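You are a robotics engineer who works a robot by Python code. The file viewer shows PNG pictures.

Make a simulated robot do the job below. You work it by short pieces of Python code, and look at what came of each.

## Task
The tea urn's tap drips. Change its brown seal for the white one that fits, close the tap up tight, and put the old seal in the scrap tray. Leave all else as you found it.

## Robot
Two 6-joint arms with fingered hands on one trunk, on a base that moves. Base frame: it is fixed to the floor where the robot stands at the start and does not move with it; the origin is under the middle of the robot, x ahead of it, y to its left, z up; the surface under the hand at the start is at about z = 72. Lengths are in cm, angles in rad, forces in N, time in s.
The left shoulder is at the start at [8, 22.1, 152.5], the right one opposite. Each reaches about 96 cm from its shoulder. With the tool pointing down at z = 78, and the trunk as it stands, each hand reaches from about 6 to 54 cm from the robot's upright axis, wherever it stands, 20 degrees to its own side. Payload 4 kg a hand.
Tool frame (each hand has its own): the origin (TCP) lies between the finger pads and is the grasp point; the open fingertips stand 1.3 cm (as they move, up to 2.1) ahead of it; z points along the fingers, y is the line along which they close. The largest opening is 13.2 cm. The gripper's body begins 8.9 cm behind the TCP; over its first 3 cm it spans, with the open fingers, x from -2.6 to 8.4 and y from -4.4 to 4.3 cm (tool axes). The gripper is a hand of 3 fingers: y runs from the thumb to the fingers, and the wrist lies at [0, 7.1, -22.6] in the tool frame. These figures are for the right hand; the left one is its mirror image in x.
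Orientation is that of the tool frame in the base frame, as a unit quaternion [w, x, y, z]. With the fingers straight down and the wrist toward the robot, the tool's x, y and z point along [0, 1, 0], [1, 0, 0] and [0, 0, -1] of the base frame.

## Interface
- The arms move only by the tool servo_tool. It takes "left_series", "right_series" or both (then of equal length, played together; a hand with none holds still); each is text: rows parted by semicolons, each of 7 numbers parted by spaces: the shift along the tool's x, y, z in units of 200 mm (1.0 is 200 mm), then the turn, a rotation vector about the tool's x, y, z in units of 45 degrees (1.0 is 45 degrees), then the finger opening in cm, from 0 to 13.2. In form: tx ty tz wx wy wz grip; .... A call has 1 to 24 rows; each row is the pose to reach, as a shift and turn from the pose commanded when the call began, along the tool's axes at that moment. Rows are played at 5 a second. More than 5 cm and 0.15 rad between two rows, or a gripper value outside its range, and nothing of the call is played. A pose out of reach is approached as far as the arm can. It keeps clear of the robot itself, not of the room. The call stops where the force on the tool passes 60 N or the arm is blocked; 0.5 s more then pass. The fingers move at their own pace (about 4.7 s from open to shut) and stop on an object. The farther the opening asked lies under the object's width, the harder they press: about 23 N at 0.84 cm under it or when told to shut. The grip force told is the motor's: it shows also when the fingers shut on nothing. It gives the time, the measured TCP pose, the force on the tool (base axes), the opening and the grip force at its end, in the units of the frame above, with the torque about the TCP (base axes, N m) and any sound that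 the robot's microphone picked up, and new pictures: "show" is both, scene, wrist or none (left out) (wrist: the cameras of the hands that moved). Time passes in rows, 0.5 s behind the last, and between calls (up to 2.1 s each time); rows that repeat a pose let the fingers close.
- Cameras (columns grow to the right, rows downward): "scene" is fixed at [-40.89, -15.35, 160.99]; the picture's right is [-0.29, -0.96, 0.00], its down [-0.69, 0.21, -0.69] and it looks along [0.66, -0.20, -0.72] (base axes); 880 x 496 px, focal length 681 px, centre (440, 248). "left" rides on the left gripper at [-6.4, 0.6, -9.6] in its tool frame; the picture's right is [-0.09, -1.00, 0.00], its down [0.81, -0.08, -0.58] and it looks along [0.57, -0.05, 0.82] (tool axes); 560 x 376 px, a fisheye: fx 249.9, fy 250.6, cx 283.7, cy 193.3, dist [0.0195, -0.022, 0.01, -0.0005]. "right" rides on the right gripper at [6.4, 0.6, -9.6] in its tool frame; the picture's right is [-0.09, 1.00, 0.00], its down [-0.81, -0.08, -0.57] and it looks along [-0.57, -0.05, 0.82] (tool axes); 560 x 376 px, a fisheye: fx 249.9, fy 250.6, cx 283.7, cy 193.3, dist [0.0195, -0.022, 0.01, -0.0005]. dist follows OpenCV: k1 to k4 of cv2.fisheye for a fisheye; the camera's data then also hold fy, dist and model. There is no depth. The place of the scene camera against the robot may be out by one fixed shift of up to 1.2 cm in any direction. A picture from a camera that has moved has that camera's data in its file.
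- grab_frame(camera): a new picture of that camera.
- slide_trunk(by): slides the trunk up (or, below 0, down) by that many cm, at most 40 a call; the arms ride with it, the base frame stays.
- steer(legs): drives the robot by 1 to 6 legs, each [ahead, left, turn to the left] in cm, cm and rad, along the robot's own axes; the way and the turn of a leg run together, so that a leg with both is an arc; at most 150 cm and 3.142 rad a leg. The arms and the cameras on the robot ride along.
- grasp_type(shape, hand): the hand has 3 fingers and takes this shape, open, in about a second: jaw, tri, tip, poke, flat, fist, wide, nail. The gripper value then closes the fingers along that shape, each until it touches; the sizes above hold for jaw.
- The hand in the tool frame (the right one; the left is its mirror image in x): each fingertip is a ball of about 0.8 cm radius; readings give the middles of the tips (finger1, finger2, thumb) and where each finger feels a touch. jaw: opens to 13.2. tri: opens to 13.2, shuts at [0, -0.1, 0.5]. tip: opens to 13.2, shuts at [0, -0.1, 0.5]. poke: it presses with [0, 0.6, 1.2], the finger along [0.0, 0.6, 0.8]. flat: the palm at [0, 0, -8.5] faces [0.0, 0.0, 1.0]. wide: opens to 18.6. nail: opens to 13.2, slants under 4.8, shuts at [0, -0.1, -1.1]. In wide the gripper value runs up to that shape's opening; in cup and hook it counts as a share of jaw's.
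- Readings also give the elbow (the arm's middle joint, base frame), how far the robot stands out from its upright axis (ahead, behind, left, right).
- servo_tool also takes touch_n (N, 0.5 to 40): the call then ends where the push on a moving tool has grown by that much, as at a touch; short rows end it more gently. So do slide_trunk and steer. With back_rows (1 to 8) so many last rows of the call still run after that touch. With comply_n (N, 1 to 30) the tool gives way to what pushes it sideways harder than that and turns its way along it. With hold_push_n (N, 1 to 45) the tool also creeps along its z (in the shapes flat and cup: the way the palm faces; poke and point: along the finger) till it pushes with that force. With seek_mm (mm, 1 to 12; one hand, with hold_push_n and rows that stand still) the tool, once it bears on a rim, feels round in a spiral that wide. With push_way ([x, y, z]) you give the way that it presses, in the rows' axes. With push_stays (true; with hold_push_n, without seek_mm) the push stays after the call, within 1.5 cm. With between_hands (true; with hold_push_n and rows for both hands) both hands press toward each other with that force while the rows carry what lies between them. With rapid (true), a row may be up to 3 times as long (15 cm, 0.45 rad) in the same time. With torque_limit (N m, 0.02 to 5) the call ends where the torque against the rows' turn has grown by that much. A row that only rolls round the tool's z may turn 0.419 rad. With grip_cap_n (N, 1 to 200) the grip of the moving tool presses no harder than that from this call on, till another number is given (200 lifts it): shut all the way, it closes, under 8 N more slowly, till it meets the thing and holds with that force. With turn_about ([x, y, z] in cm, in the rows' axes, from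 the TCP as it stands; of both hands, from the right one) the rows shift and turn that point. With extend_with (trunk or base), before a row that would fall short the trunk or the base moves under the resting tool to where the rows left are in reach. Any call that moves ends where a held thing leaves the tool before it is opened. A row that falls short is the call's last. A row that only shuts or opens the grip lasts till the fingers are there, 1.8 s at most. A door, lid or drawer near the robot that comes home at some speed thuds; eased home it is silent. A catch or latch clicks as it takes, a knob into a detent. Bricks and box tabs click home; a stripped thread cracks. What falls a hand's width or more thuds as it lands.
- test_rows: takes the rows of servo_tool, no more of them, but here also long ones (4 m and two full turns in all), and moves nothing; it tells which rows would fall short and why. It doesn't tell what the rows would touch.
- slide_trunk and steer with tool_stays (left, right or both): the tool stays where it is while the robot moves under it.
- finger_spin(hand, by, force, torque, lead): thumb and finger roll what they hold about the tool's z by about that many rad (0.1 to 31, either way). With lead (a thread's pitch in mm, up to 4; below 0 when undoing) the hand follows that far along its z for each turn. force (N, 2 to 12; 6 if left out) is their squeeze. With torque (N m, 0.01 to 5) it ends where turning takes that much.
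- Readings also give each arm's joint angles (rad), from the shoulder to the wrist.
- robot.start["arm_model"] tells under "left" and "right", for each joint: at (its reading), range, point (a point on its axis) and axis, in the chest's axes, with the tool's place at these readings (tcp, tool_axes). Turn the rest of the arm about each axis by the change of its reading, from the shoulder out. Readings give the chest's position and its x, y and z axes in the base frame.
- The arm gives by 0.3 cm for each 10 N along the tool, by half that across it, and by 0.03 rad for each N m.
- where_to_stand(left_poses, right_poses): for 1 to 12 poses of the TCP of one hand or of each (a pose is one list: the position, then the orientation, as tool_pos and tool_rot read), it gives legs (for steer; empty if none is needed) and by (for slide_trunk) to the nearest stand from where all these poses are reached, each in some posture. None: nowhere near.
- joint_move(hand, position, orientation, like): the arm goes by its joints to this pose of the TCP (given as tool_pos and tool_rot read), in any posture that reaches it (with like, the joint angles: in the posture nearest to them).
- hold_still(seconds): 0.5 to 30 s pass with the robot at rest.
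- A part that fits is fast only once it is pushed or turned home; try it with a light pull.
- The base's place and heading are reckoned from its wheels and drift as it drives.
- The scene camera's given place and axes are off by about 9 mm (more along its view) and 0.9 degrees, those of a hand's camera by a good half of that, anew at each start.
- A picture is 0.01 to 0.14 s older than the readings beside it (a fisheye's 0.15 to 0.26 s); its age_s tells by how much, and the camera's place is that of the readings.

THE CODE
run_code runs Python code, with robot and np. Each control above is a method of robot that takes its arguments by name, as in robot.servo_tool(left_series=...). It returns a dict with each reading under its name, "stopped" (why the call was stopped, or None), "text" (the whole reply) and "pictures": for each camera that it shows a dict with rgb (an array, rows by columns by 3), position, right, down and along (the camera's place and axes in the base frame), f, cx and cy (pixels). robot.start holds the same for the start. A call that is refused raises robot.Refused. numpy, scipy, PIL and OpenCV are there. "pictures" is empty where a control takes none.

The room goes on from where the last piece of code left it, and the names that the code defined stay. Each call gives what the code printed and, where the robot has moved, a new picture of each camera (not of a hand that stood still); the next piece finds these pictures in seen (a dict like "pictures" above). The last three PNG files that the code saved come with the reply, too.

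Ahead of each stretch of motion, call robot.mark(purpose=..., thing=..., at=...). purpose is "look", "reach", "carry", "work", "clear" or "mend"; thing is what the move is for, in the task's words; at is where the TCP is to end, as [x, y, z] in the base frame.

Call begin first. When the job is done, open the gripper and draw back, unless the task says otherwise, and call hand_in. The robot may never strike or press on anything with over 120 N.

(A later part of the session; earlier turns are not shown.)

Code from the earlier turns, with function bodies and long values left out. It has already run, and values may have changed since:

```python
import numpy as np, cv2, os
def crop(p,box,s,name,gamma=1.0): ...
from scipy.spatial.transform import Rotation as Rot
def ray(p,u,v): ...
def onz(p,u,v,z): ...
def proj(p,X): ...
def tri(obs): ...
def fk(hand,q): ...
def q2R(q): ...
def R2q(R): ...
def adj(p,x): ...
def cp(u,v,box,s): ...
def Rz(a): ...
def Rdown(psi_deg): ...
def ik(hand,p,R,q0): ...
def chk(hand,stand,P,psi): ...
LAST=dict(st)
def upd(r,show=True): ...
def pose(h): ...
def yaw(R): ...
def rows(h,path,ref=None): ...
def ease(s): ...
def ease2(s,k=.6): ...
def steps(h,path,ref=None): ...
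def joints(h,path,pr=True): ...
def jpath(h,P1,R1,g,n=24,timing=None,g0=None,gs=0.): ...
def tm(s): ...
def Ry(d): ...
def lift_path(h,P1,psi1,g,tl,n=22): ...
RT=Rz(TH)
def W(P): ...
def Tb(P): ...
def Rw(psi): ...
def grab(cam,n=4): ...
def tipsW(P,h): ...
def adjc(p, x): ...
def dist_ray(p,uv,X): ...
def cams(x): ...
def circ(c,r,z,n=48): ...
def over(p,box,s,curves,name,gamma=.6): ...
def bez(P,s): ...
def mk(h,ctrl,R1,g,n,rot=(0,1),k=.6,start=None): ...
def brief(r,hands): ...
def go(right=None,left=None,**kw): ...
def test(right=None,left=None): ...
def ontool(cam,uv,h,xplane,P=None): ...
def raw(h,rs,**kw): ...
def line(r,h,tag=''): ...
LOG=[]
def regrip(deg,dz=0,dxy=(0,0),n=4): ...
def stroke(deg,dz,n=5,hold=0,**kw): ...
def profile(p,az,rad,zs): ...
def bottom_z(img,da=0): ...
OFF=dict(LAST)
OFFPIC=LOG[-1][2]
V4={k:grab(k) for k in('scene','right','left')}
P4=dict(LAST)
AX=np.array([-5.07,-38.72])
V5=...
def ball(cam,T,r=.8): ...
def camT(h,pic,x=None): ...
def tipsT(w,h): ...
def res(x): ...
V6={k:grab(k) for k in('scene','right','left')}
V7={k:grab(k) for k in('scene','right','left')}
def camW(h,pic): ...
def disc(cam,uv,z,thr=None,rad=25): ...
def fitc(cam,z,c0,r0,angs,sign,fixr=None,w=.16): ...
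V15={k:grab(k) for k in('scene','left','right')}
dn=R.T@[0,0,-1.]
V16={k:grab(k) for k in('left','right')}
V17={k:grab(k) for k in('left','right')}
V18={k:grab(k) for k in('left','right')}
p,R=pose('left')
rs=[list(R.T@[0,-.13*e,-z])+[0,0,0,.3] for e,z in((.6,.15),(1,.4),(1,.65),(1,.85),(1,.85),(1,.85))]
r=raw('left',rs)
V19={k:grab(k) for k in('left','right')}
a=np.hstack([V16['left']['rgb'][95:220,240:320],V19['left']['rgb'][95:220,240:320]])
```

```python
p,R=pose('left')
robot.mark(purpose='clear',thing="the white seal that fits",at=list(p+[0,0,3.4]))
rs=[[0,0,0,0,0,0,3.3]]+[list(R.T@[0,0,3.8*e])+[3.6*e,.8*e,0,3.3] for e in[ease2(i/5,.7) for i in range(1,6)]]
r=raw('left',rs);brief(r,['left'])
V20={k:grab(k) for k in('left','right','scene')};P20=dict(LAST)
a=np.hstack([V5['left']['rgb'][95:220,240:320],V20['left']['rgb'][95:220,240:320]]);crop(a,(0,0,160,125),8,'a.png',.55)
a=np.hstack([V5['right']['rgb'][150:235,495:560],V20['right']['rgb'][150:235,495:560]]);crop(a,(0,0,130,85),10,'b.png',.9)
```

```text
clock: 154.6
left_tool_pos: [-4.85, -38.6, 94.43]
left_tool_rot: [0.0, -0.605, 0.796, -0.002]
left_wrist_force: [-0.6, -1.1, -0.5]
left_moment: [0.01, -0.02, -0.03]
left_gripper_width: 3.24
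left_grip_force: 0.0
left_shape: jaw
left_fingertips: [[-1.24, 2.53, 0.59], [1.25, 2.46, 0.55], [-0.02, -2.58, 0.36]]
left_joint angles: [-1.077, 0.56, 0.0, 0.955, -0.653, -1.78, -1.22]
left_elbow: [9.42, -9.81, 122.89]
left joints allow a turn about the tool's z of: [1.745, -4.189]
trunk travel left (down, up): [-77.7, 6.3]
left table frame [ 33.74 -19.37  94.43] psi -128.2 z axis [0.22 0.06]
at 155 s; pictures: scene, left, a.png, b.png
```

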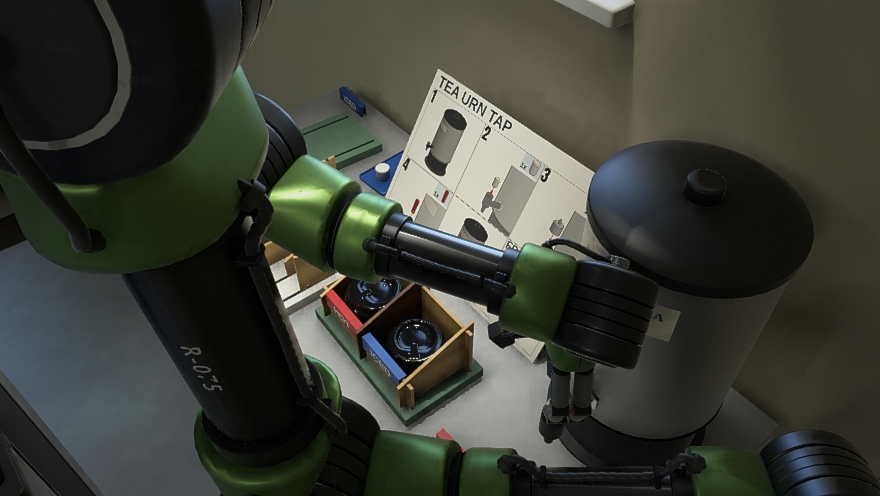

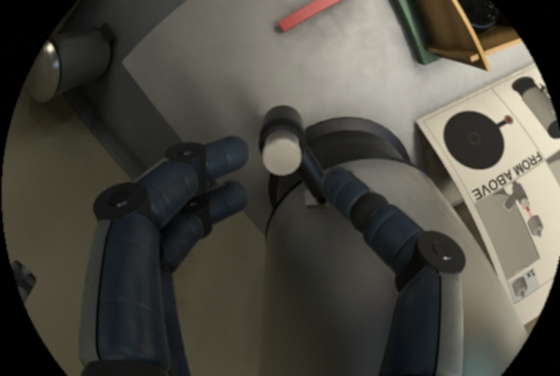

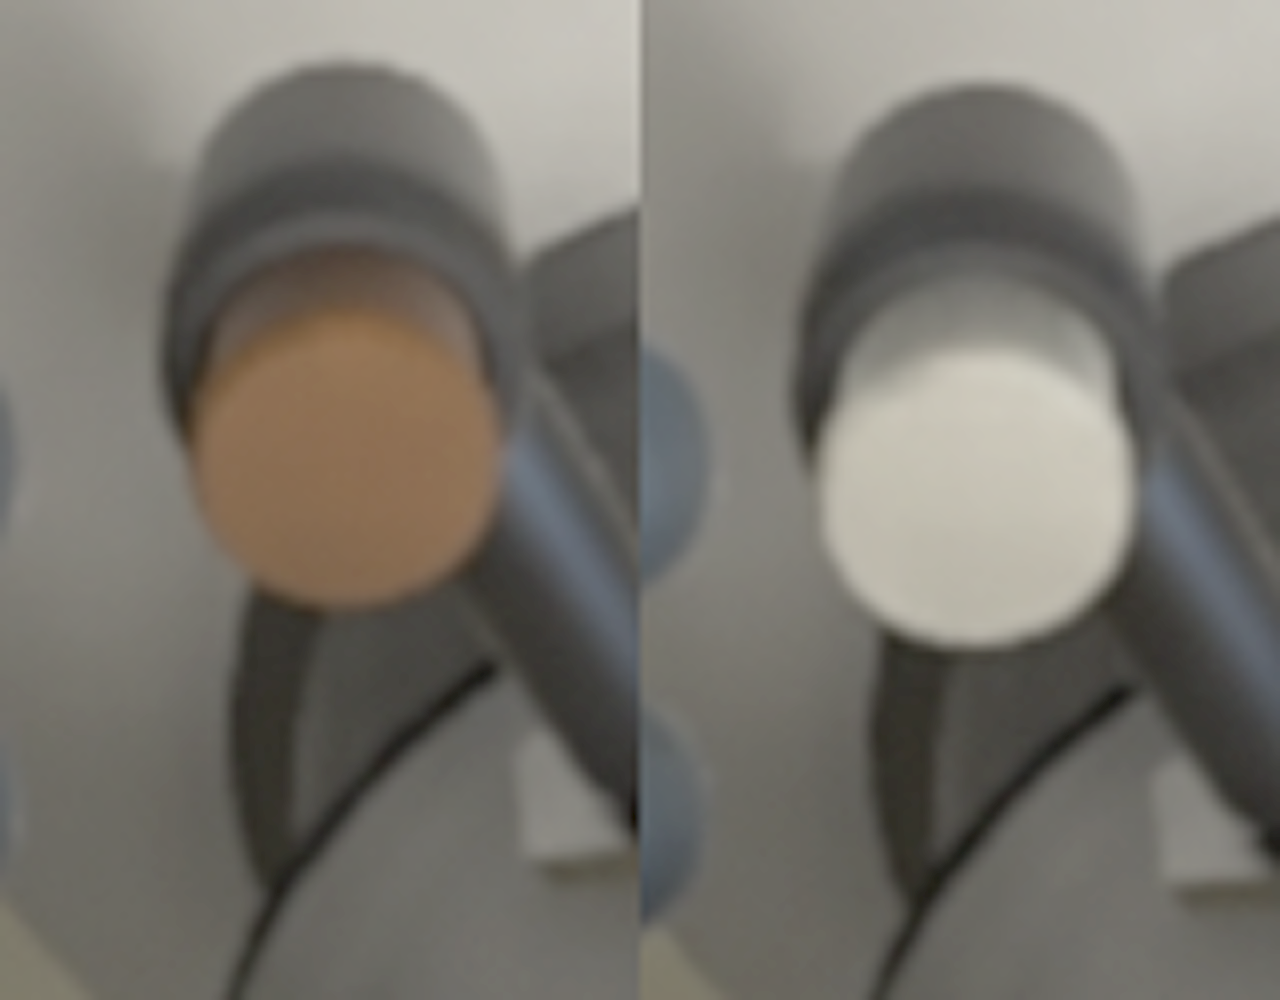

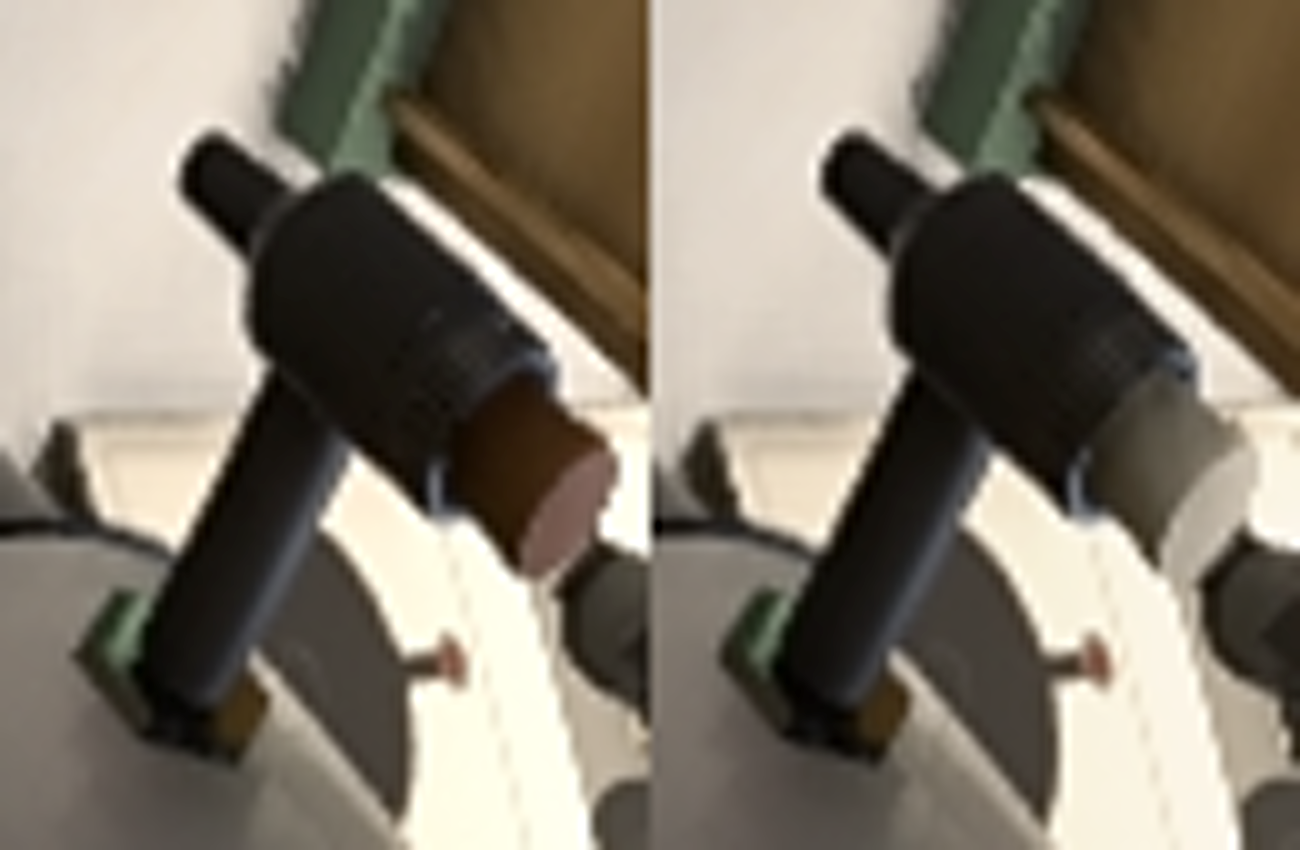

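```python
pl=mk('left',[W([31,-10,96]),W([30,17,96])],Rw(-152),3.3,13,k=.7);pl+=[pl[-1]]*8
E=np.array([-5.07,-38.88,94.4])
pr=mk('right',[W([33,-39,96.]),W([32.8,-23,96.]),E],Rw(150),2.0,18,rot=(.42,1));p,R=pose('right');pr=[(p,R,2.0)]*3+pr
if test(right=pr,left=pl):
    robot.mark(purpose='carry',thing="the tap's bonnet",at=[-5.1,-38.9,91.1])
    r=go(right=pr,left=pl)
    V21={k:grab(k) for k in('scene','right','left')};P21=dict(LAST)
    a=np.hstack([LOG[0][2]['rgb'][90:345,220:340],V4['right']['rgb'][90:345,220:340],V21['right']['rgb'][90:345,220:340]]);crop(a,(0,0,360,255),4,'a.png',.55)
    u=proj(camW('left',V21['left']),np.r_[AX,92]).astype(int);print(u)
    crop(V21['left'],(max(u[0]-50,0),u[1]-60,u[0]+50,min(u[1]+55,376)),8,'b.png',.6);crop(V21['scene'],(500,340,630,460),7,'c.png',.6)
```

```text
(np.float64(2.4), 0.125)
(np.float64(3.8), 0.043)
every row is in reach
left fingertips at the last pose, as now bent (base frame): [[26.0, -18.5, 95.5], [24.6, -20.4, 95.6], [29.2, -22.7, 95.7]]
right fingertips at the last pose, as now bent (base frame): [[-5.9, -36.7, 93.9], [-3.5, -37.0, 93.9], [-5.3, -41.4, 94.1]]
clock: 159.9
left_tool_pos: [27.22, -21.16, 96.16]
left_tool_rot: [-0.002, -0.431, 0.902, 0.001]
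left_wrist_force: [0.3, 0.2, -0.7]
left_moment: [0.03, -0.01, 0.0]
left_gripper_width: 3.24
left_grip_force: 0.0
left_shape: jaw
left_fingertips: [[-1.24, 2.53, 0.59], [1.25, 2.46, 0.55], [-0.02, -2.58, 0.36]]
left_joint angles: [-0.49, -0.351, 0.0, 2.114, -0.572, -1.361, -2.161]
left_elbow: [24.74, 17.48, 115.78]
right_tool_pos: [-5.06, -38.98, 94.39]
right_tool_rot: [0.001, 0.064, 0.998, 0.0]
right_wrist_force: [-0.4, 0.1, -1.5]
right_moment: [-0.02, -0.03, 0.0]
right_gripper_width: 3.23
right_grip_force: 16.4
right_shape: jaw
right_fingertips: [[1.2, 2.17, 0.51], [-1.23, 2.33, 0.46], [-0.02, -2.38, 0.31]]
right_touch: [[0.97, 1.81, 0.51], [-0.88, 1.8, 0.53], [-0.03, -1.93, 0.27]]
right_joint angles: [-0.101, -0.328, 0.0, 2.047, -0.433, -1.159, -2.442]
right_elbow: [-20.75, -1.97, 115.86]
left joints allow a turn about the tool's z of: [0.698, -0.873]
right joints allow a turn about the tool's z of: [1.222, -0.349]
trunk travel left (down, up): [-77.7, 6.3]
right table frame [ 34.01 -19.71  94.39] psi 150.0 z axis [0.05 0.1 ]
left table frame [30.03 16.95 96.16] psi -151.6 z axis [-0.1  -0.23]
[177 339]
at 160 s; pictures: scene, right, left, a.png, b.png, c.png
```

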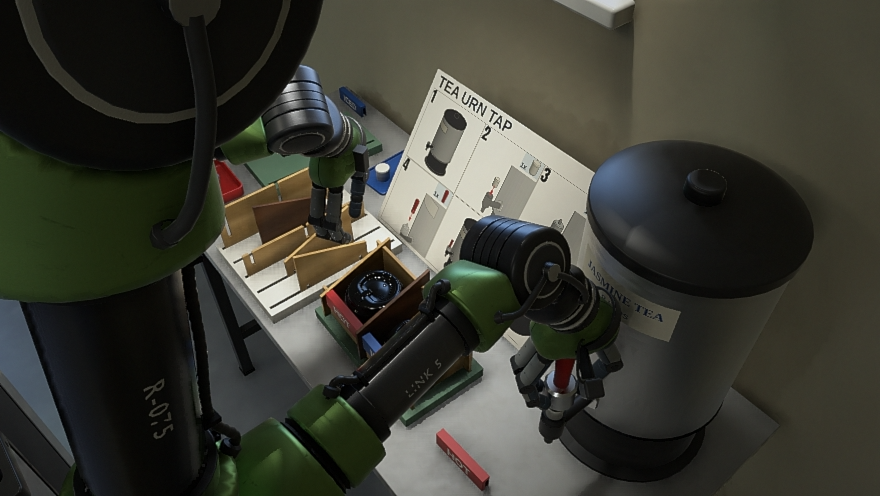

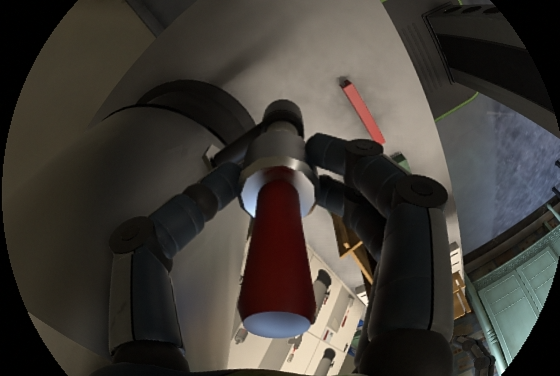

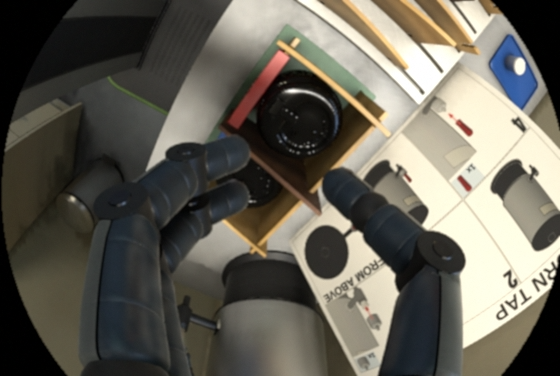

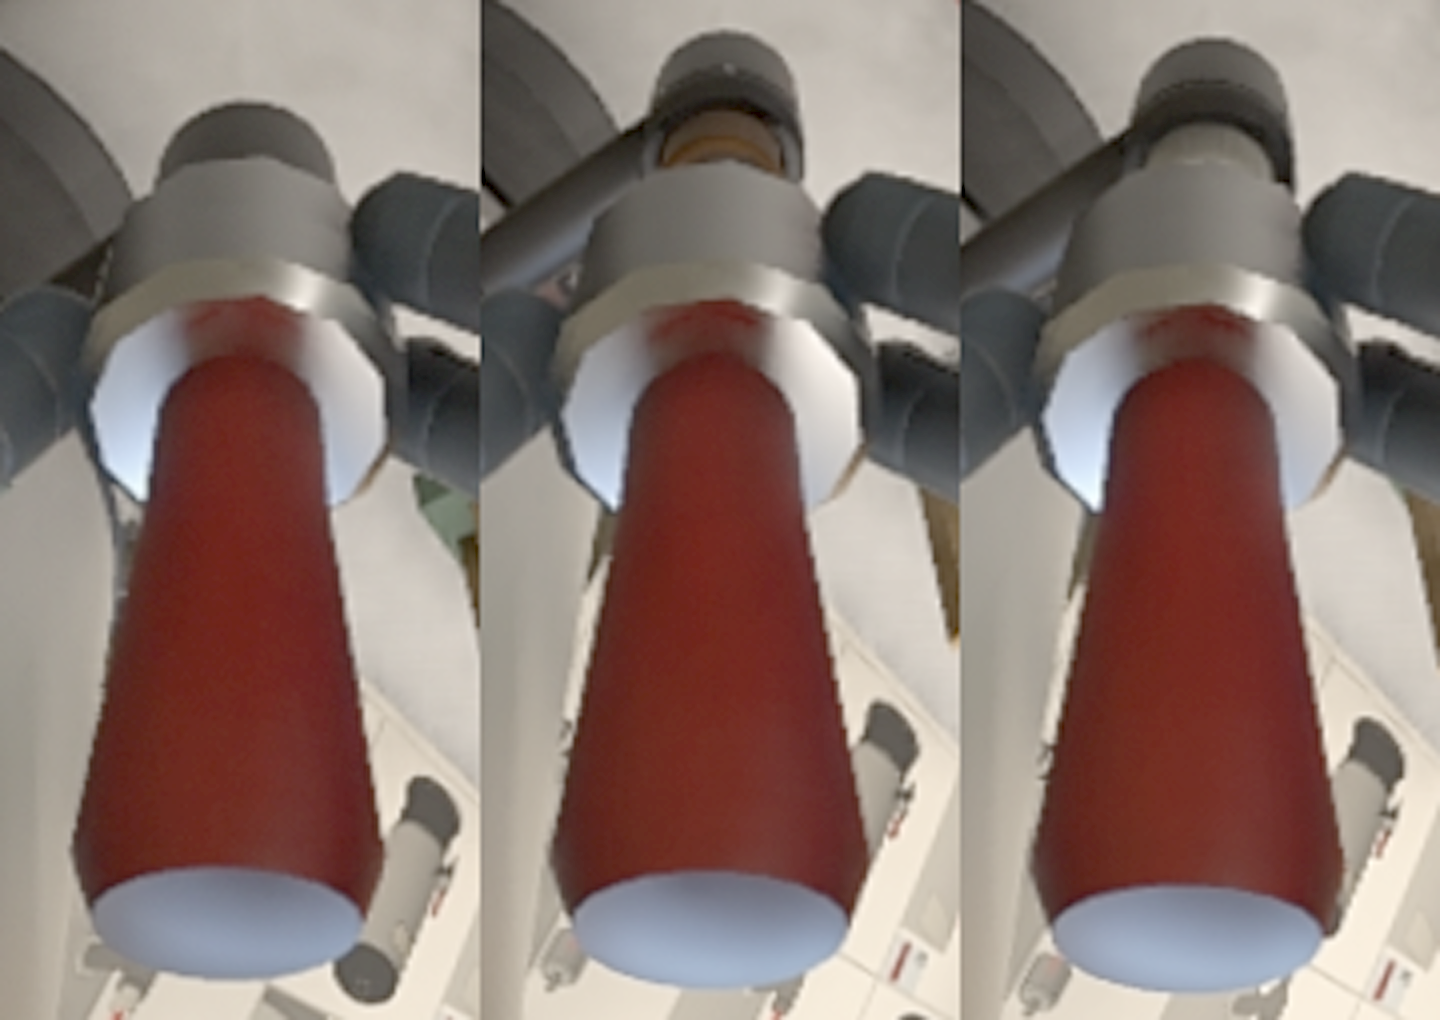

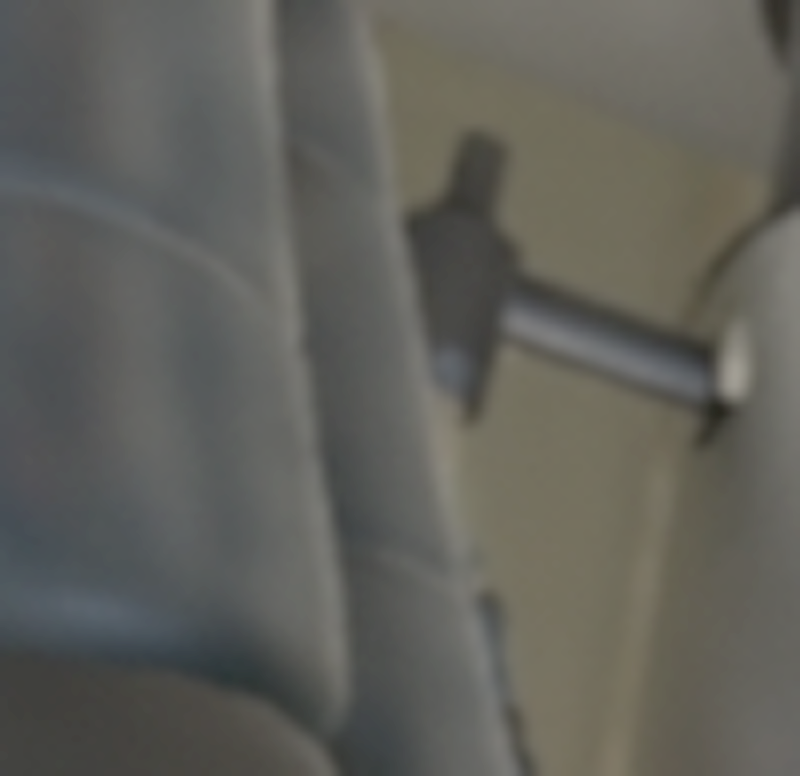

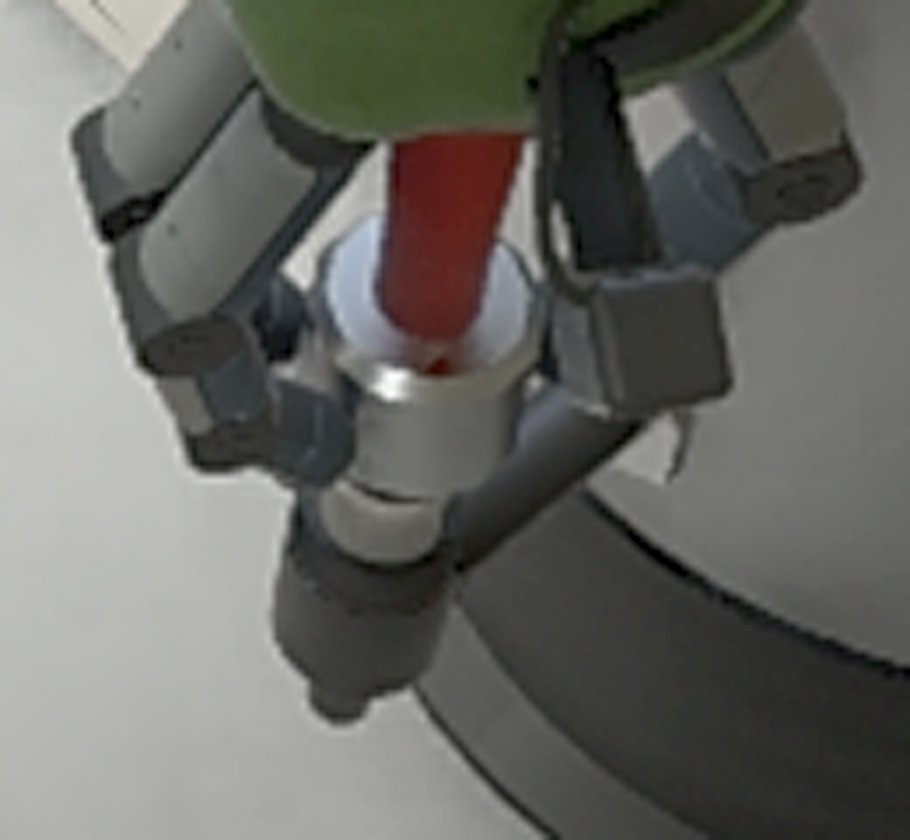

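```python
for nm,pic,P in(('on thread',LOG[0][2],LOG[0][1]),('just off',OFFPIC,OFF),('lifted',V4['right'],P4),('now',V21['right'],P21)):
    c_=camT('right',pic);z=P['right_tool_pos'][2]
    q=dict(c_);im=c_['rgb'].astype(float);q['rgb']=np.repeat((im[:,:,2]-im[:,:,0])[:,:,None],3,2)
    print(nm,z,pic['position'],'body',fitc(c_,z-85.7,[0,.3],1.48,np.linspace(-60,60,24),1,1.48,w=.3),
      'bonnet top',fitc(c_,-1.3,[0,.2],1.55,np.r_[np.linspace(65,125,10),np.linspace(-125,-65,10)],-1,1.55,w=.2),'handle',fitc(q,-7.0,[0,.2],.85,np.linspace(-80,80,20),-1,.85,w=.2))
```

```text
on thread 91.12 [-11.2  -37.71 100.86] body [0.092, 0.272, 1.48, 0.011] bonnet top [0.109, 0.299, 1.551, 0.015] handle [0.132, 0.322, 0.851, 0.021]
just off 91.48 [-11.29 -37.67 101.01] body [0.217, 0.347, 1.48, 0.009] bonnet top [0.002, 0.232, 1.561, 0.031] handle [0.056, 0.382, 0.851, 0.028]
lifted 95.93 [-11.32 -37.56 105.52] body [0.134, 0.167, 1.48, 0.011] bonnet top [0.03, 0.21, 1.558, 0.025] handle [0.079, 0.362, 0.851, 0.026]
now 94.39 [-11.23 -37.68 103.96] body [0.339, 0.336, 1.48, 0.01] bonnet top [0.0, 0.218, 1.555, 0.021] handle [-0.095, 0.31, 0.851, 0.026]
at 160 s; pictures: none, as the robot has not moved
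```

```python
rs=[[.23*e,.16*e,z,-.6*e,-.7*e,0,2.0] for e,z in((.5,.25),(1,.7),(1,1.2),(1,1.7),(1,2.2),(1,2.6),(1,2.9),(1,3.15),(1,3.35),(1,3.5),(1,3.62),(1,3.74))]
r=raw('right',rs,turn_about=[0,.2,1.75],touch_n=4);brief(r,['right']);line(r,'right')
V22={k:grab(k) for k in('scene','right')};P22=dict(LAST);print(bottom_z(V22['scene']['rgb']))
a=np.hstack([LOG[0][2]['rgb'][90:345,220:340],V22['right']['rgb'][90:345,220:340]]);crop(a,(0,0,240,255),4,'a.png',.55);crop(V22['scene'],(500,340,630,460),7,'c.png',.6)
```

```text
clock: 162.7
right_tool_pos: [-5.24, -38.79, 91.05]
right_tool_rot: [0.005, 0.065, 0.998, 0.003]
right_wrist_force: [1.7, 2.1, -0.4]
right_moment: [0.01, -0.02, -0.01]
right_gripper_width: 3.25
right_grip_force: 23.6
right_shape: jaw
right_fingertips: [[1.15, 2.22, 0.43], [-1.23, 2.33, 0.46], [0.01, -2.31, 0.3]]
right_touch: [[0.88, 1.82, 0.35], [-0.9, 1.8, 0.52], [0.01, -1.79, 0.33]]
right_joint angles: [-0.086, -0.332, 0.0, 1.953, -0.431, -1.065, -2.412]
right_elbow: [-21.06, -1.69, 115.91]
right joints allow a turn about the tool's z of: [1.396, -0.349]
trunk travel left (down, up): [-77.7, 6.3]
stopped in row 12 (right hand): the force on the tool changed by as much as was asked; the commanded pose now lies on the row's line, as far along as the tool got
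right table frame [ 33.76 -19.8   91.05] psi 149.8 z axis [-0.05  0.67]
 t 162.7 p [ -5.24 -38.79  91.05] psi 149.8 F [1.7, 2.1, -0.4] M [0.01, -0.02, -0.01] w 3.25 23.6 c [-0.14  0.14] ax [ -5.08 -38.67  90.66] stop stopped in row 12 (right hand): the force on the tool changed by as much as was asked; the commanded pose now lies on the row's line, as far along as the tool got {}
(np.float64(89.46), 22, 58)
at 163 s; pictures: scene, right, a.png, c.png
```

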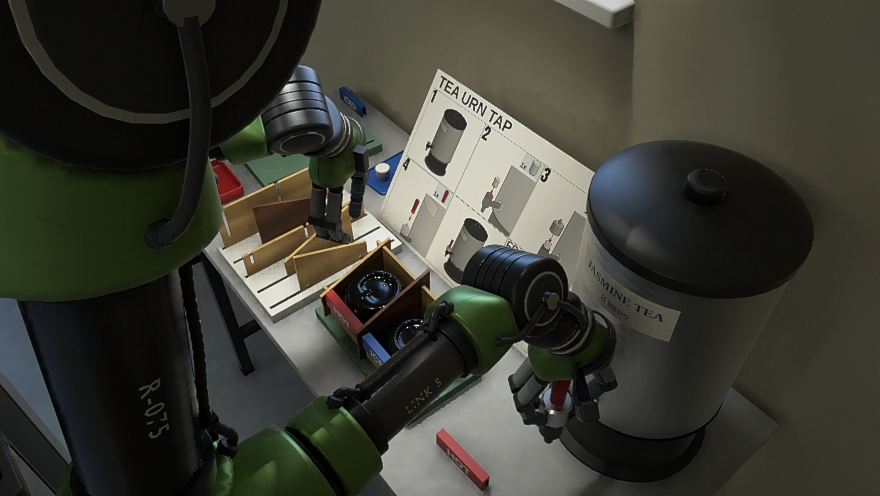

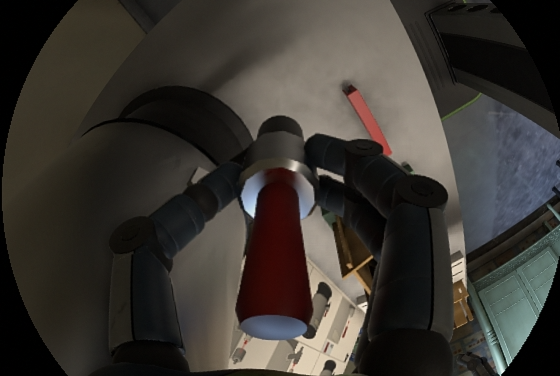

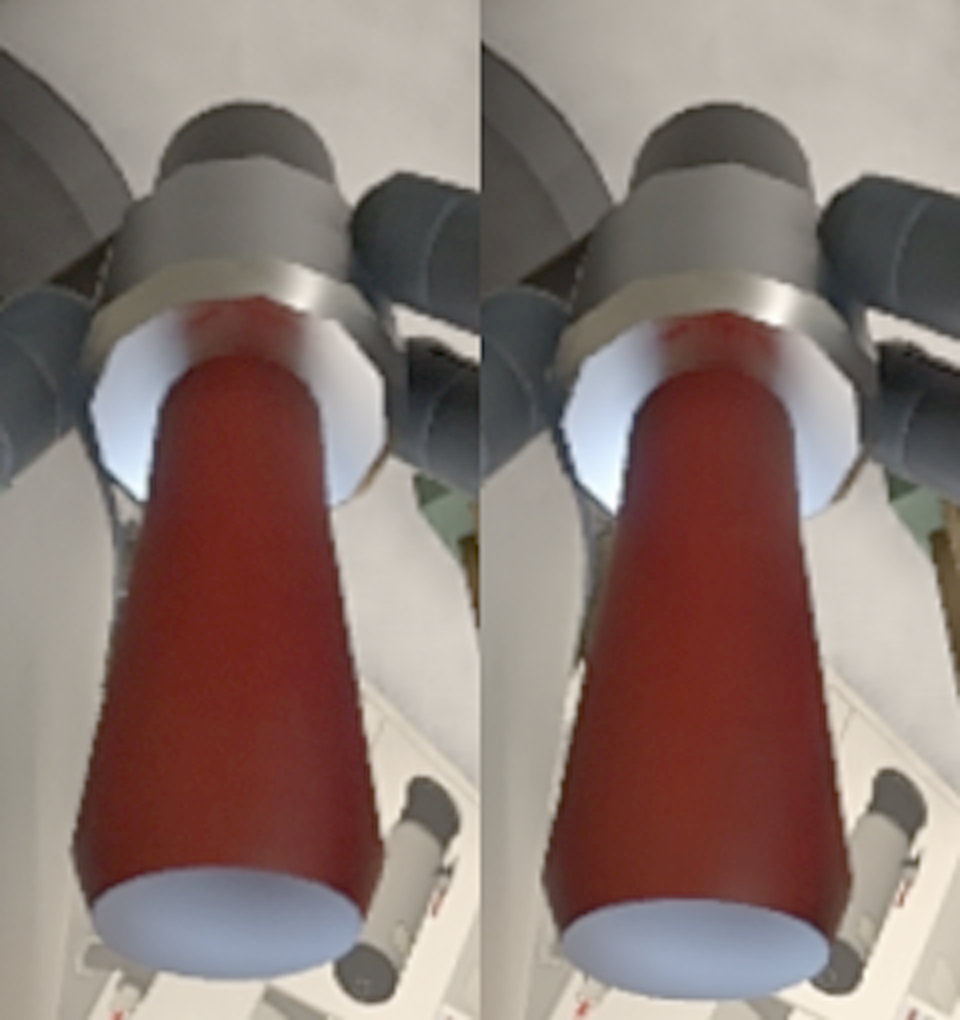

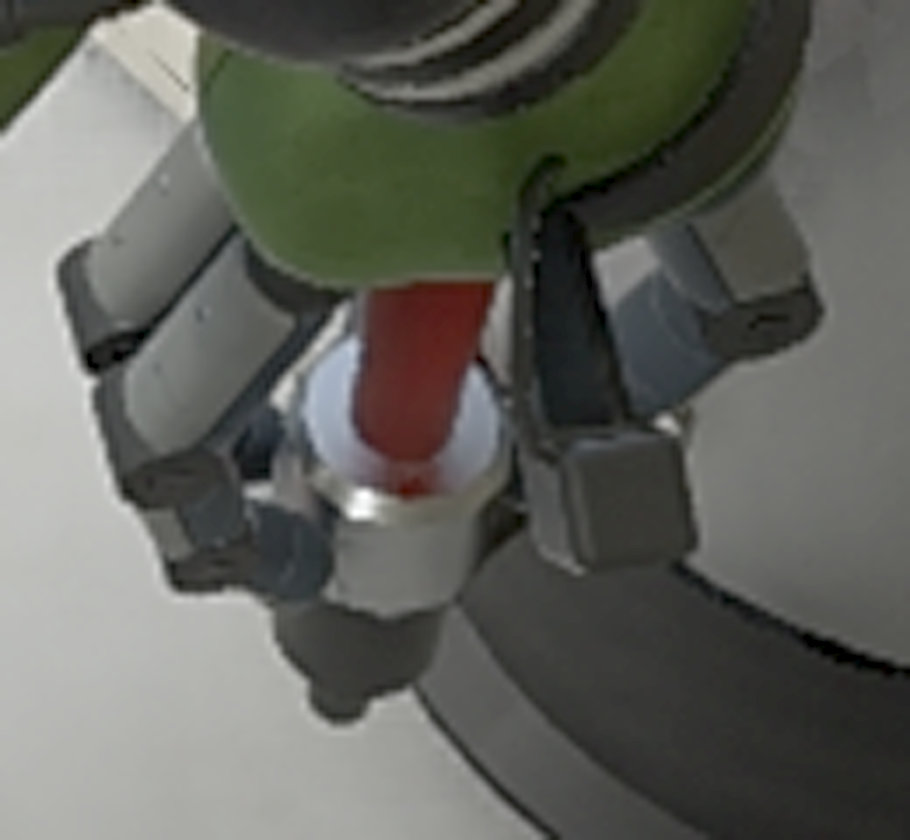

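```python
p,R=pose('right');robot.mark(purpose='work',thing="the tap's bonnet",at=[-5.2,-38.8,90.5])
zt=R.T@[0,0,-1.];wt=np.cross([0,0,1],zt);print(np.degrees(wt))
rs=[]
for i in range(1,11):
    e=ease2(i/10,.35);k=min(1,i/3)
    w=np.degrees((Rot.from_rotvec(wt*k)*Rot.from_rotvec([0,0,np.radians(70*e)])).as_rotvec())
    rs.append([-.08*k,.03*k,.2*k+.04*e]+list(w)+[2.4])
TA=[0,.22,0]
r=raw('right',rs,turn_about=TA,torque_limit=.4);brief(r,['right']);line(r,'right');TIN=70
s_=grab('scene');print(bottom_z(s_['rgb']));crop(s_,(500,340,630,460),7,'c.png',.6)
```

```text
[ 0.38  0.55 -0.  ]
clock: 165.2
right_tool_pos: [-5.24, -38.67, 91.18]
right_tool_rot: [0.003, 0.624, 0.781, 0.001]
right_wrist_force: [1.4, -0.1, 2.5]
right_moment: [0.03, -0.02, 0.05]
right_gripper_width: 3.23
right_grip_force: 22.2
right_shape: jaw
right_fingertips: [[1.15, 2.22, 0.43], [-1.23, 2.33, 0.46], [0.01, -2.31, 0.3]]
right_touch: [[0.85, 1.74, 0.37], [-0.88, 1.69, 0.5], [-0.08, -1.77, 0.27]]
right_joint angles: [-0.173, -0.134, 0.0, 1.78, -0.675, -1.852, -1.339]
right_elbow: [-17.63, -8.25, 114.69]
right joints allow a turn about the tool's z of: [0.175, -1.571]
trunk travel left (down, up): [-77.7, 6.3]
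right table frame [ 33.65 -19.76  91.18] psi 80.1 z axis [0.25 0.27]
 t 165.2 p [ -5.24 -38.67  91.18] psi 80.1 F [1.4, -0.1, 2.5] M [0.03, -0.02, 0.05] w 3.23 22.2 c [-0.14  0.14] ax [ -5.07 -38.78  90.78] stop None {}
(np.float64(89.42), 22, 73)
at 165 s; pictures: scene, right, c.png
```

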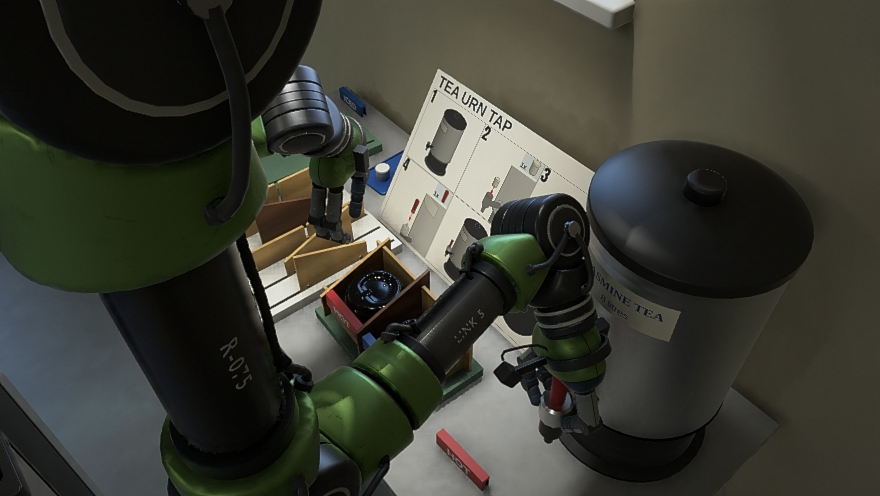

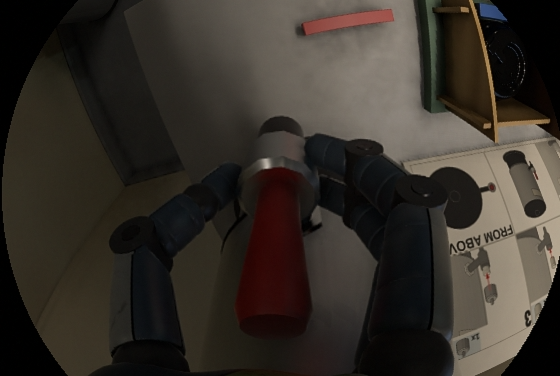

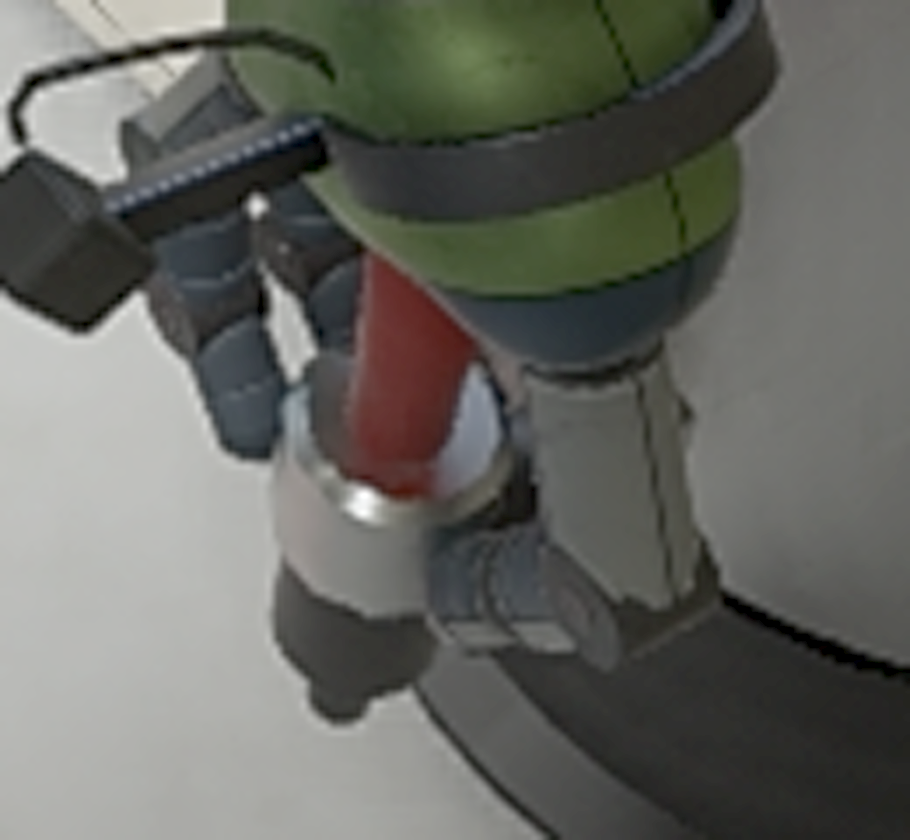

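```python
def screw_in(n,up=.16,dn_=.2,lim=.45):
    global TIN
    for k in range(n):
        r=regrip(-70,dz=-up);line(r,'right','regrip')
        if r['stopped'] or r['right_grip_force']<8: return r
        y0=yaw(RT.T@pose('right')[1])
        r=stroke(70,dn_,torque_limit=lim);line(r,'right','turn');TIN+=y0-yaw(RT.T@pose('right')[1])
        F=np.array(r['right_wrist_force']);print(round(TIN),bottom_z(grab('scene')['rgb'])[0],[l for l in r['text'].split('\n') if 'sound' in l or 'hear' in l or 'micro' in l])
        if r['stopped'] or abs(r['right_moment'][2])>.15 or np.linalg.norm(F)>11: return r
    return r
r=screw_in(4);brief(r,['right'])
```

```text
regrip t 169.3 p [ -5.16 -38.87  90.93] psi 149.8 F [-0.2, 0.3, -0.7] M [0.05, -0.03, -0.07] w 3.32 16.0 c [-0.12  0.18] ax [ -5.02 -38.7   90.47] stop None {}
turn t 171.0 p [ -5.3  -38.67  90.9 ] psi 80.0 F [0.3, -0.4, 1.2] M [-0.02, -0.04, 0.06] w 3.32 15.9 c [-0.16  0.17] ax [ -5.1  -38.79  90.48] stop None {}
140 89.4 []
regrip t 175.1 p [ -5.05 -38.96  90.98] psi 150.1 F [-1.0, -2.9, 0.8] M [0.04, -0.01, 0.02] w 3.23 22.3 c [-0.02  0.25] ax [ -5.   -38.71  90.52] stop None {}
turn t 176.8 p [ -5.34 -38.74  90.95] psi 79.5 F [0.8, -4.6, 0.5] M [0.0, -0.05, 0.03] w 3.23 22.9 c [-0.2   0.17] ax [ -5.13 -38.9   90.48] stop None {}
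210 89.36 []
regrip t 181.1 p [ -5.03 -38.92  90.77] psi 149.8 F [1.1, -1.0, -0.1] M [0.03, 0.02, 0.04] w 3.23 17.6 c [-0.12  0.09] ax [ -4.9  -38.85  90.34] stop None {}
turn t 182.7 p [ -5.23 -38.73  90.78] psi 79.8 F [2.1, -5.9, 0.1] M [-0.02, -0.04, 0.0] w 3.23 22.2 c [-0.12  0.12] ax [ -5.08 -38.82  90.33] stop None {}
281 89.32 []
regrip t 186.6 p [ -5.18 -38.79  90.96] psi 149.7 F [-0.6, -1.7, -0.5] M [0.04, -0.02, -0.06] w 3.25 22.2 c [-0.12  0.12] ax [ -5.04 -38.69  90.5 ] stop None {}
turn t 188.2 p [ -5.2  -38.72  90.74] psi 80.0 F [0.7, -2.1, 1.3] M [-0.01, -0.07, 0.02] w 3.25 22.7 c [-0.2   0.15] ax [ -5.01 -38.88  90.35] stop None {}
350 89.28 []
clock: 188.2
right_tool_pos: [-5.2, -38.72, 90.74]
right_tool_rot: [0.0, 0.625, 0.781, 0.002]
right_wrist_force: [0.7, -2.1, 1.3]
right_moment: [-0.01, -0.07, 0.02]
right_gripper_width: 3.25
right_grip_force: 22.7
right_shape: jaw
right_fingertips: [[1.21, 2.22, 0.33], [-1.27, 2.41, 0.5], [-0.02, -2.35, 0.35]]
right_touch: [[0.87, 1.65, 0.42], [-0.91, 1.95, 0.48], [0.01, -1.66, 0.27]]
right_joint angles: [-0.175, -0.133, 0.0, 1.773, -0.674, -1.854, -1.333]
right_elbow: [-17.42, -8.12, 114.72]
right joints allow a turn about the tool's z of: [0.175, -1.571]
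trunk travel left (down, up): [-77.7, 6.3]
right table frame [ 33.71 -19.74  90.74] psi 80.0 z axis [-0.11  0.2 ]
at 188 s; pictures: scene
```

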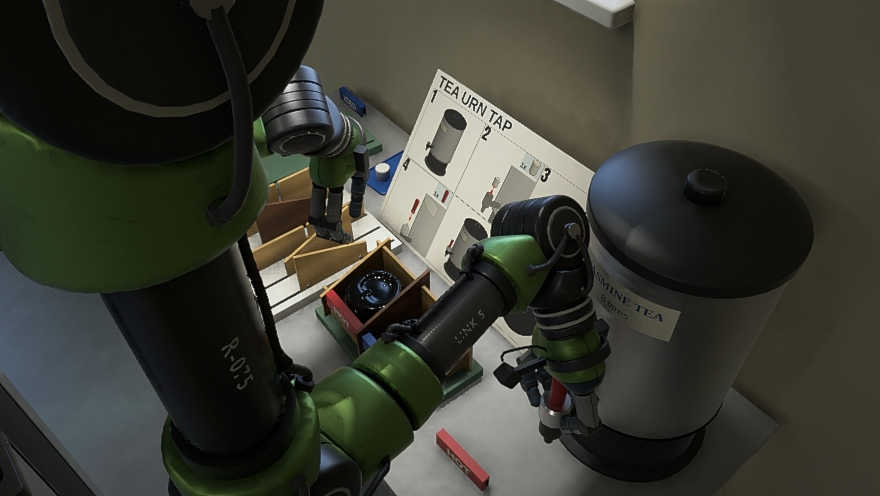

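```python
def screw_in(n,up=.08,dn_=.11,lim=.45,dxy=(0,0)):
    global TIN
    for k in range(n):
        r=regrip(-70,dz=-up,dxy=dxy if k==0 else (0,0));line(r,'right','regrip')
        if r['stopped'] or r['right_grip_force']<8: return r
        y0=yaw(RT.T@pose('right')[1])
        r=stroke(70,dn_,torque_limit=lim);line(r,'right','turn');TIN+=y0-yaw(RT.T@pose('right')[1])
        F=np.array(r['right_wrist_force']);print(round(TIN),bottom_z(grab('scene')['rgb'])[0],[l for l in r['text'].split('\n') if 'sound' in l or 'hear' in l or 'micro' in l])
        if r['stopped'] or abs(r['right_moment'][2])>.15 or np.linalg.norm(F)>11: return r
    return r
r=screw_in(9,dxy=(-.05,0));brief(r,['right'])
```

```text
regrip t 191.9 p [ -5.29 -38.86  90.71] psi 149.8 F [-1.3, -0.4, 0.1] M [0.08, 0.02, -0.04] w 3.16 17.6 c [-0.12  0.11] ax [ -5.16 -38.77  90.28] stop None {}
turn t 193.5 p [ -5.19 -38.58  90.76] psi 80.1 F [1.6, 2.8, 0.6] M [0.03, -0.03, 0.02] w 3.15 21.1 c [-0.1   0.03] ax [ -5.14 -38.67  90.34] stop None {}
420 89.24 []
regrip t 197.1 p [ -5.18 -38.78  90.73] psi 150.0 F [0.4, -1.6, 0.5] M [0.05, 0.02, 0.02] w 3.04 17.6 c [-0.18  0.15] ax [ -4.98 -38.66  90.25] stop None {}
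turn t 198.8 p [ -5.35 -38.67  90.73] psi 79.9 F [1.0, -1.2, 0.5] M [-0.02, -0.07, 0.06] w 3.03 17.7 c [-0.18  0.15] ax [ -5.17 -38.81  90.25] stop None {}
490 89.2 []
regrip t 202.5 p [ -5.16 -38.98  90.62] psi 149.7 F [1.3, -0.4, 0.9] M [0.08, 0.01, -0.06] w 3.14 20.0 c [-0.06  0.2 ] ax [ -5.08 -38.79  90.22] stop None {}
turn t 204.0 p [ -5.19 -38.72  90.71] psi 79.9 F [0.4, -3.2, 0.0] M [-0.03, -0.04, 0.01] w 3.15 20.6 c [-0.11  0.18] ax [ -4.98 -38.79  90.28] stop None {}
560 89.16 []
regrip t 207.6 p [ -5.12 -38.86  90.62] psi 149.6 F [-1.7, -1.2, 0.7] M [0.1, -0.02, -0.01] w 3.16 21.3 c [0.01 0.05] ax [ -5.12 -38.81  90.16] stop None {}
turn t 209.2 p [ -5.24 -38.74  90.64] psi 80.0 F [0.6, -1.9, 0.9] M [0.01, -0.1, 0.02] w 3.16 21.1 c [0.01 0.05] ax [ -5.19 -38.72  90.18] stop None {}
630 89.14 []
regrip t 212.7 p [ -5.06 -38.93  90.61] psi 149.8 F [-0.2, -1.8, -0.2] M [0.02, 0.04, 0.03] w 3.14 16.0 c [0.08 0.17] ax [ -5.11 -38.75  90.12] stop None {}
turn t 214.3 p [ -5.26 -38.75  90.51] psi 79.6 F [0.5, -3.6, 0.2] M [0.01, -0.02, 0.02] w 3.1 20.3 c [0.08 0.17] ax [ -5.11 -38.64  90.02] stop None {}
700 89.1 []
regrip t 218.1 p [ -5.14 -38.9   90.62] psi 149.8 F [-0.5, -2.8, -0.1] M [0.02, 0.02, -0.02] w 3.13 20.2 c [-0.05  0.14] ax [ -5.07 -38.77  90.15] stop None {}
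turn t 219.7 p [ -5.26 -38.75  90.67] psi 79.6 F [-0.2, -3.6, 0.0] M [0.0, -0.05, -0.01] w 3.14 20.4 c [-0.05  0.14] ax [ -5.11 -38.77  90.2 ] stop None {}
770 89.06 []
regrip t 223.7 p [ -5.08 -38.94  90.56] psi 149.6 F [-0.5, -2.0, -0.3] M [0.05, -0.03, -0.04] w 3.16 21.7 c [-0.14  0.11] ax [ -4.92 -38.85  90.11] stop None {}
turn t 225.4 p [ -5.22 -38.77  90.51] psi 80.1 F [0.3, -0.5, 1.3] M [-0.03, -0.05, 0.06] w 3.16 20.9 c [-0.14  0.15] ax [ -5.04 -38.88  90.07] stop None {}
840 89.0 []
regrip t 229.0 p [ -5.23 -38.98  90.48] psi 150.0 F [-0.1, -0.9, -0.1] M [0.04, 0.02, 0.01] w 3.2 17.7 c [-0.04  0.2 ] ax [ -5.16 -38.79  90.06] stop None {}
turn t 230.6 p [ -5.33 -38.7   90.52] psi 80.0 F [-1.9, -2.9, 1.8] M [-0.01, -0.03, 0.02] w 3.16 20.7 c [0.06 0.18] ax [ -5.17 -38.6   90.08] stop None {}
910 88.94 []
regrip t 234.9 p [ -5.04 -39.03  90.46] psi 149.7 F [-1.0, -3.5, 0.3] M [0.07, -0.01, -0.03] w 3.17 21.5 c [-0.13  0.32] ax [ -4.87 -38.73  90.01] stop None {}
turn t 236.5 p [ -5.39 -38.77  90.42] psi 79.9 F [-0.7, -3.1, 1.5] M [0.01, -0.06, 0.04] w 3.16 21.8 c [-0.13  0.32] ax [ -5.05 -38.83  89.97] stop None {}
979 88.94 []
clock: 236.5
right_tool_pos: [-5.39, -38.77, 90.42]
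right_tool_rot: [0.002, 0.625, 0.78, 0.0]
right_wrist_force: [-0.7, -3.1, 1.5]
right_moment: [0.01, -0.06, 0.04]
right_gripper_width: 3.16
right_grip_force: 21.8
right_shape: jaw
right_fingertips: [[1.22, 2.33, 0.47], [-1.34, 2.42, 0.53], [-0.04, -2.1, 0.35]]
right_touch: [[0.85, 1.9, 0.42], [-0.89, 1.91, 0.54], [0.08, -1.58, 0.34]]
right_joint angles: [-0.175, -0.133, 0.0, 1.763, -0.675, -1.845, -1.325]
right_elbow: [-17.21, -8.29, 114.83]
right joints allow a turn about the tool's z of: [0.175, -1.571]
trunk travel left (down, up): [-77.7, 6.3]
right table frame [ 33.69 -19.93  90.42] psi 79.9 z axis [0.2  0.11]
at 236 s; pictures: scene, right
```

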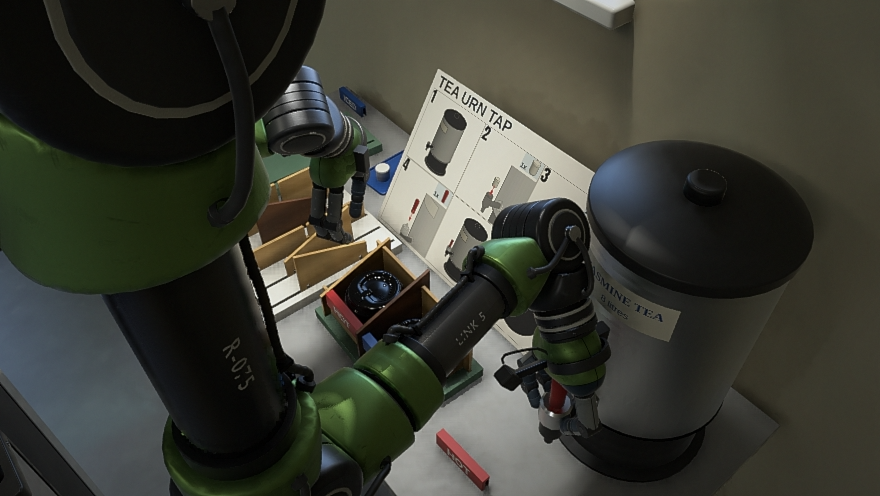

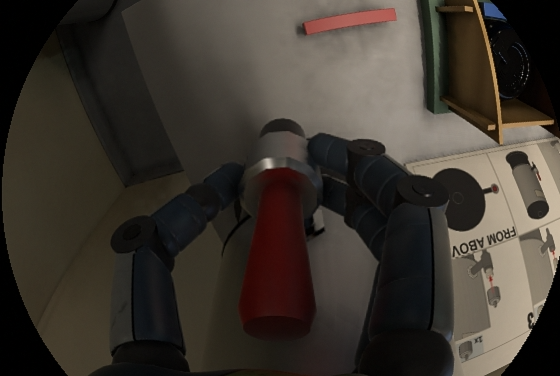

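```python
def slow(deg,dz,n,lim,g=2.2):
    rs=[[0,0,dz*i/n,0,0,deg*i/n,g] for i in range(1,n+1)]
    return raw('right',rs,turn_about=TA,torque_limit=lim)
for k in range(4):
    r=regrip(-70,dz=-.13,dxy=(-.04,0) if k==0 else (0,0));line(r,'right','regrip')
    if r['stopped'] or r['right_grip_force']<8: break
    y0=yaw(RT.T@pose('right')[1]);GA=grab('right')
    r=slow(70,.11,12,.3);line(r,'right','turn');TIN+=y0-yaw(RT.T@pose('right')[1])
    print(round(TIN),bottom_z(grab('scene')['rgb'])[0])
    if r['stopped'] or abs(r['right_moment'][2])>.13: break
brief(r,['right']);GB=grab('right')
a=np.hstack([GA['rgb'][90:345,220:340],GB['rgb'][90:345,220:340]]);crop(a,(0,0,240,255),4,'a.png',.55)
```

```text
regrip t 240.1 p [ -5.17 -38.93  90.59] psi 149.8 F [0.2, 0.3, 0.8] M [0.04, -0.03, -0.03] w 3.13 16.3 c [-0.12  0.2 ] ax [ -5.02 -38.75  90.12] stop None {}
turn t 243.0 p [ -5.23 -38.8   90.49] psi 80.2 F [0.7, -0.9, 2.9] M [-0.02, -0.05, 0.05] w 3.15 22.9 c [-0.03  0.21] ax [ -5.02 -38.78  90.09] stop None {}
1049 88.9
regrip t 246.5 p [ -5.07 -38.93  90.58] psi 150.0 F [0.9, -0.7, -0.8] M [0.08, 0.0, 0.06] w 3.22 16.0 c [-0.04  0.21] ax [ -5.   -38.73  90.18] stop None {}
turn t 249.4 p [ -5.27 -38.63  90.58] psi 80.5 F [1.0, 0.4, 1.0] M [0.05, -0.05, 0.26] w 3.16 22.7 c [-0.14  0.18] ax [ -5.06 -38.73  90.2 ] stop None {}
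1118 88.86
clock: 249.4
right_tool_pos: [-5.27, -38.63, 90.58]
right_tool_rot: [0.002, 0.621, 0.784, 0.003]
right_wrist_force: [1.0, 0.4, 1.0]
right_moment: [0.05, -0.05, 0.26]
right_gripper_width: 3.16
right_grip_force: 22.7
right_shape: jaw
right_fingertips: [[1.27, 2.2, 0.43], [-1.15, 2.43, 0.47], [-0.1, -2.28, 0.25]]
right_touch: [[0.86, 1.84, 0.54], [-1.05, 1.93, 0.5], [0.03, -1.74, 0.27]]
right_joint angles: [-0.171, -0.133, 0.0, 1.766, -0.67, -1.84, -1.337]
right_elbow: [-17.32, -8.32, 114.81]
right joints allow a turn about the tool's z of: [0.175, -1.571]
trunk travel left (down, up): [-77.7, 6.3]
right table frame [ 33.6  -19.77  90.58] psi 80.5 z axis [0.03 0.41]
at 249 s; pictures: scene, a.png
```

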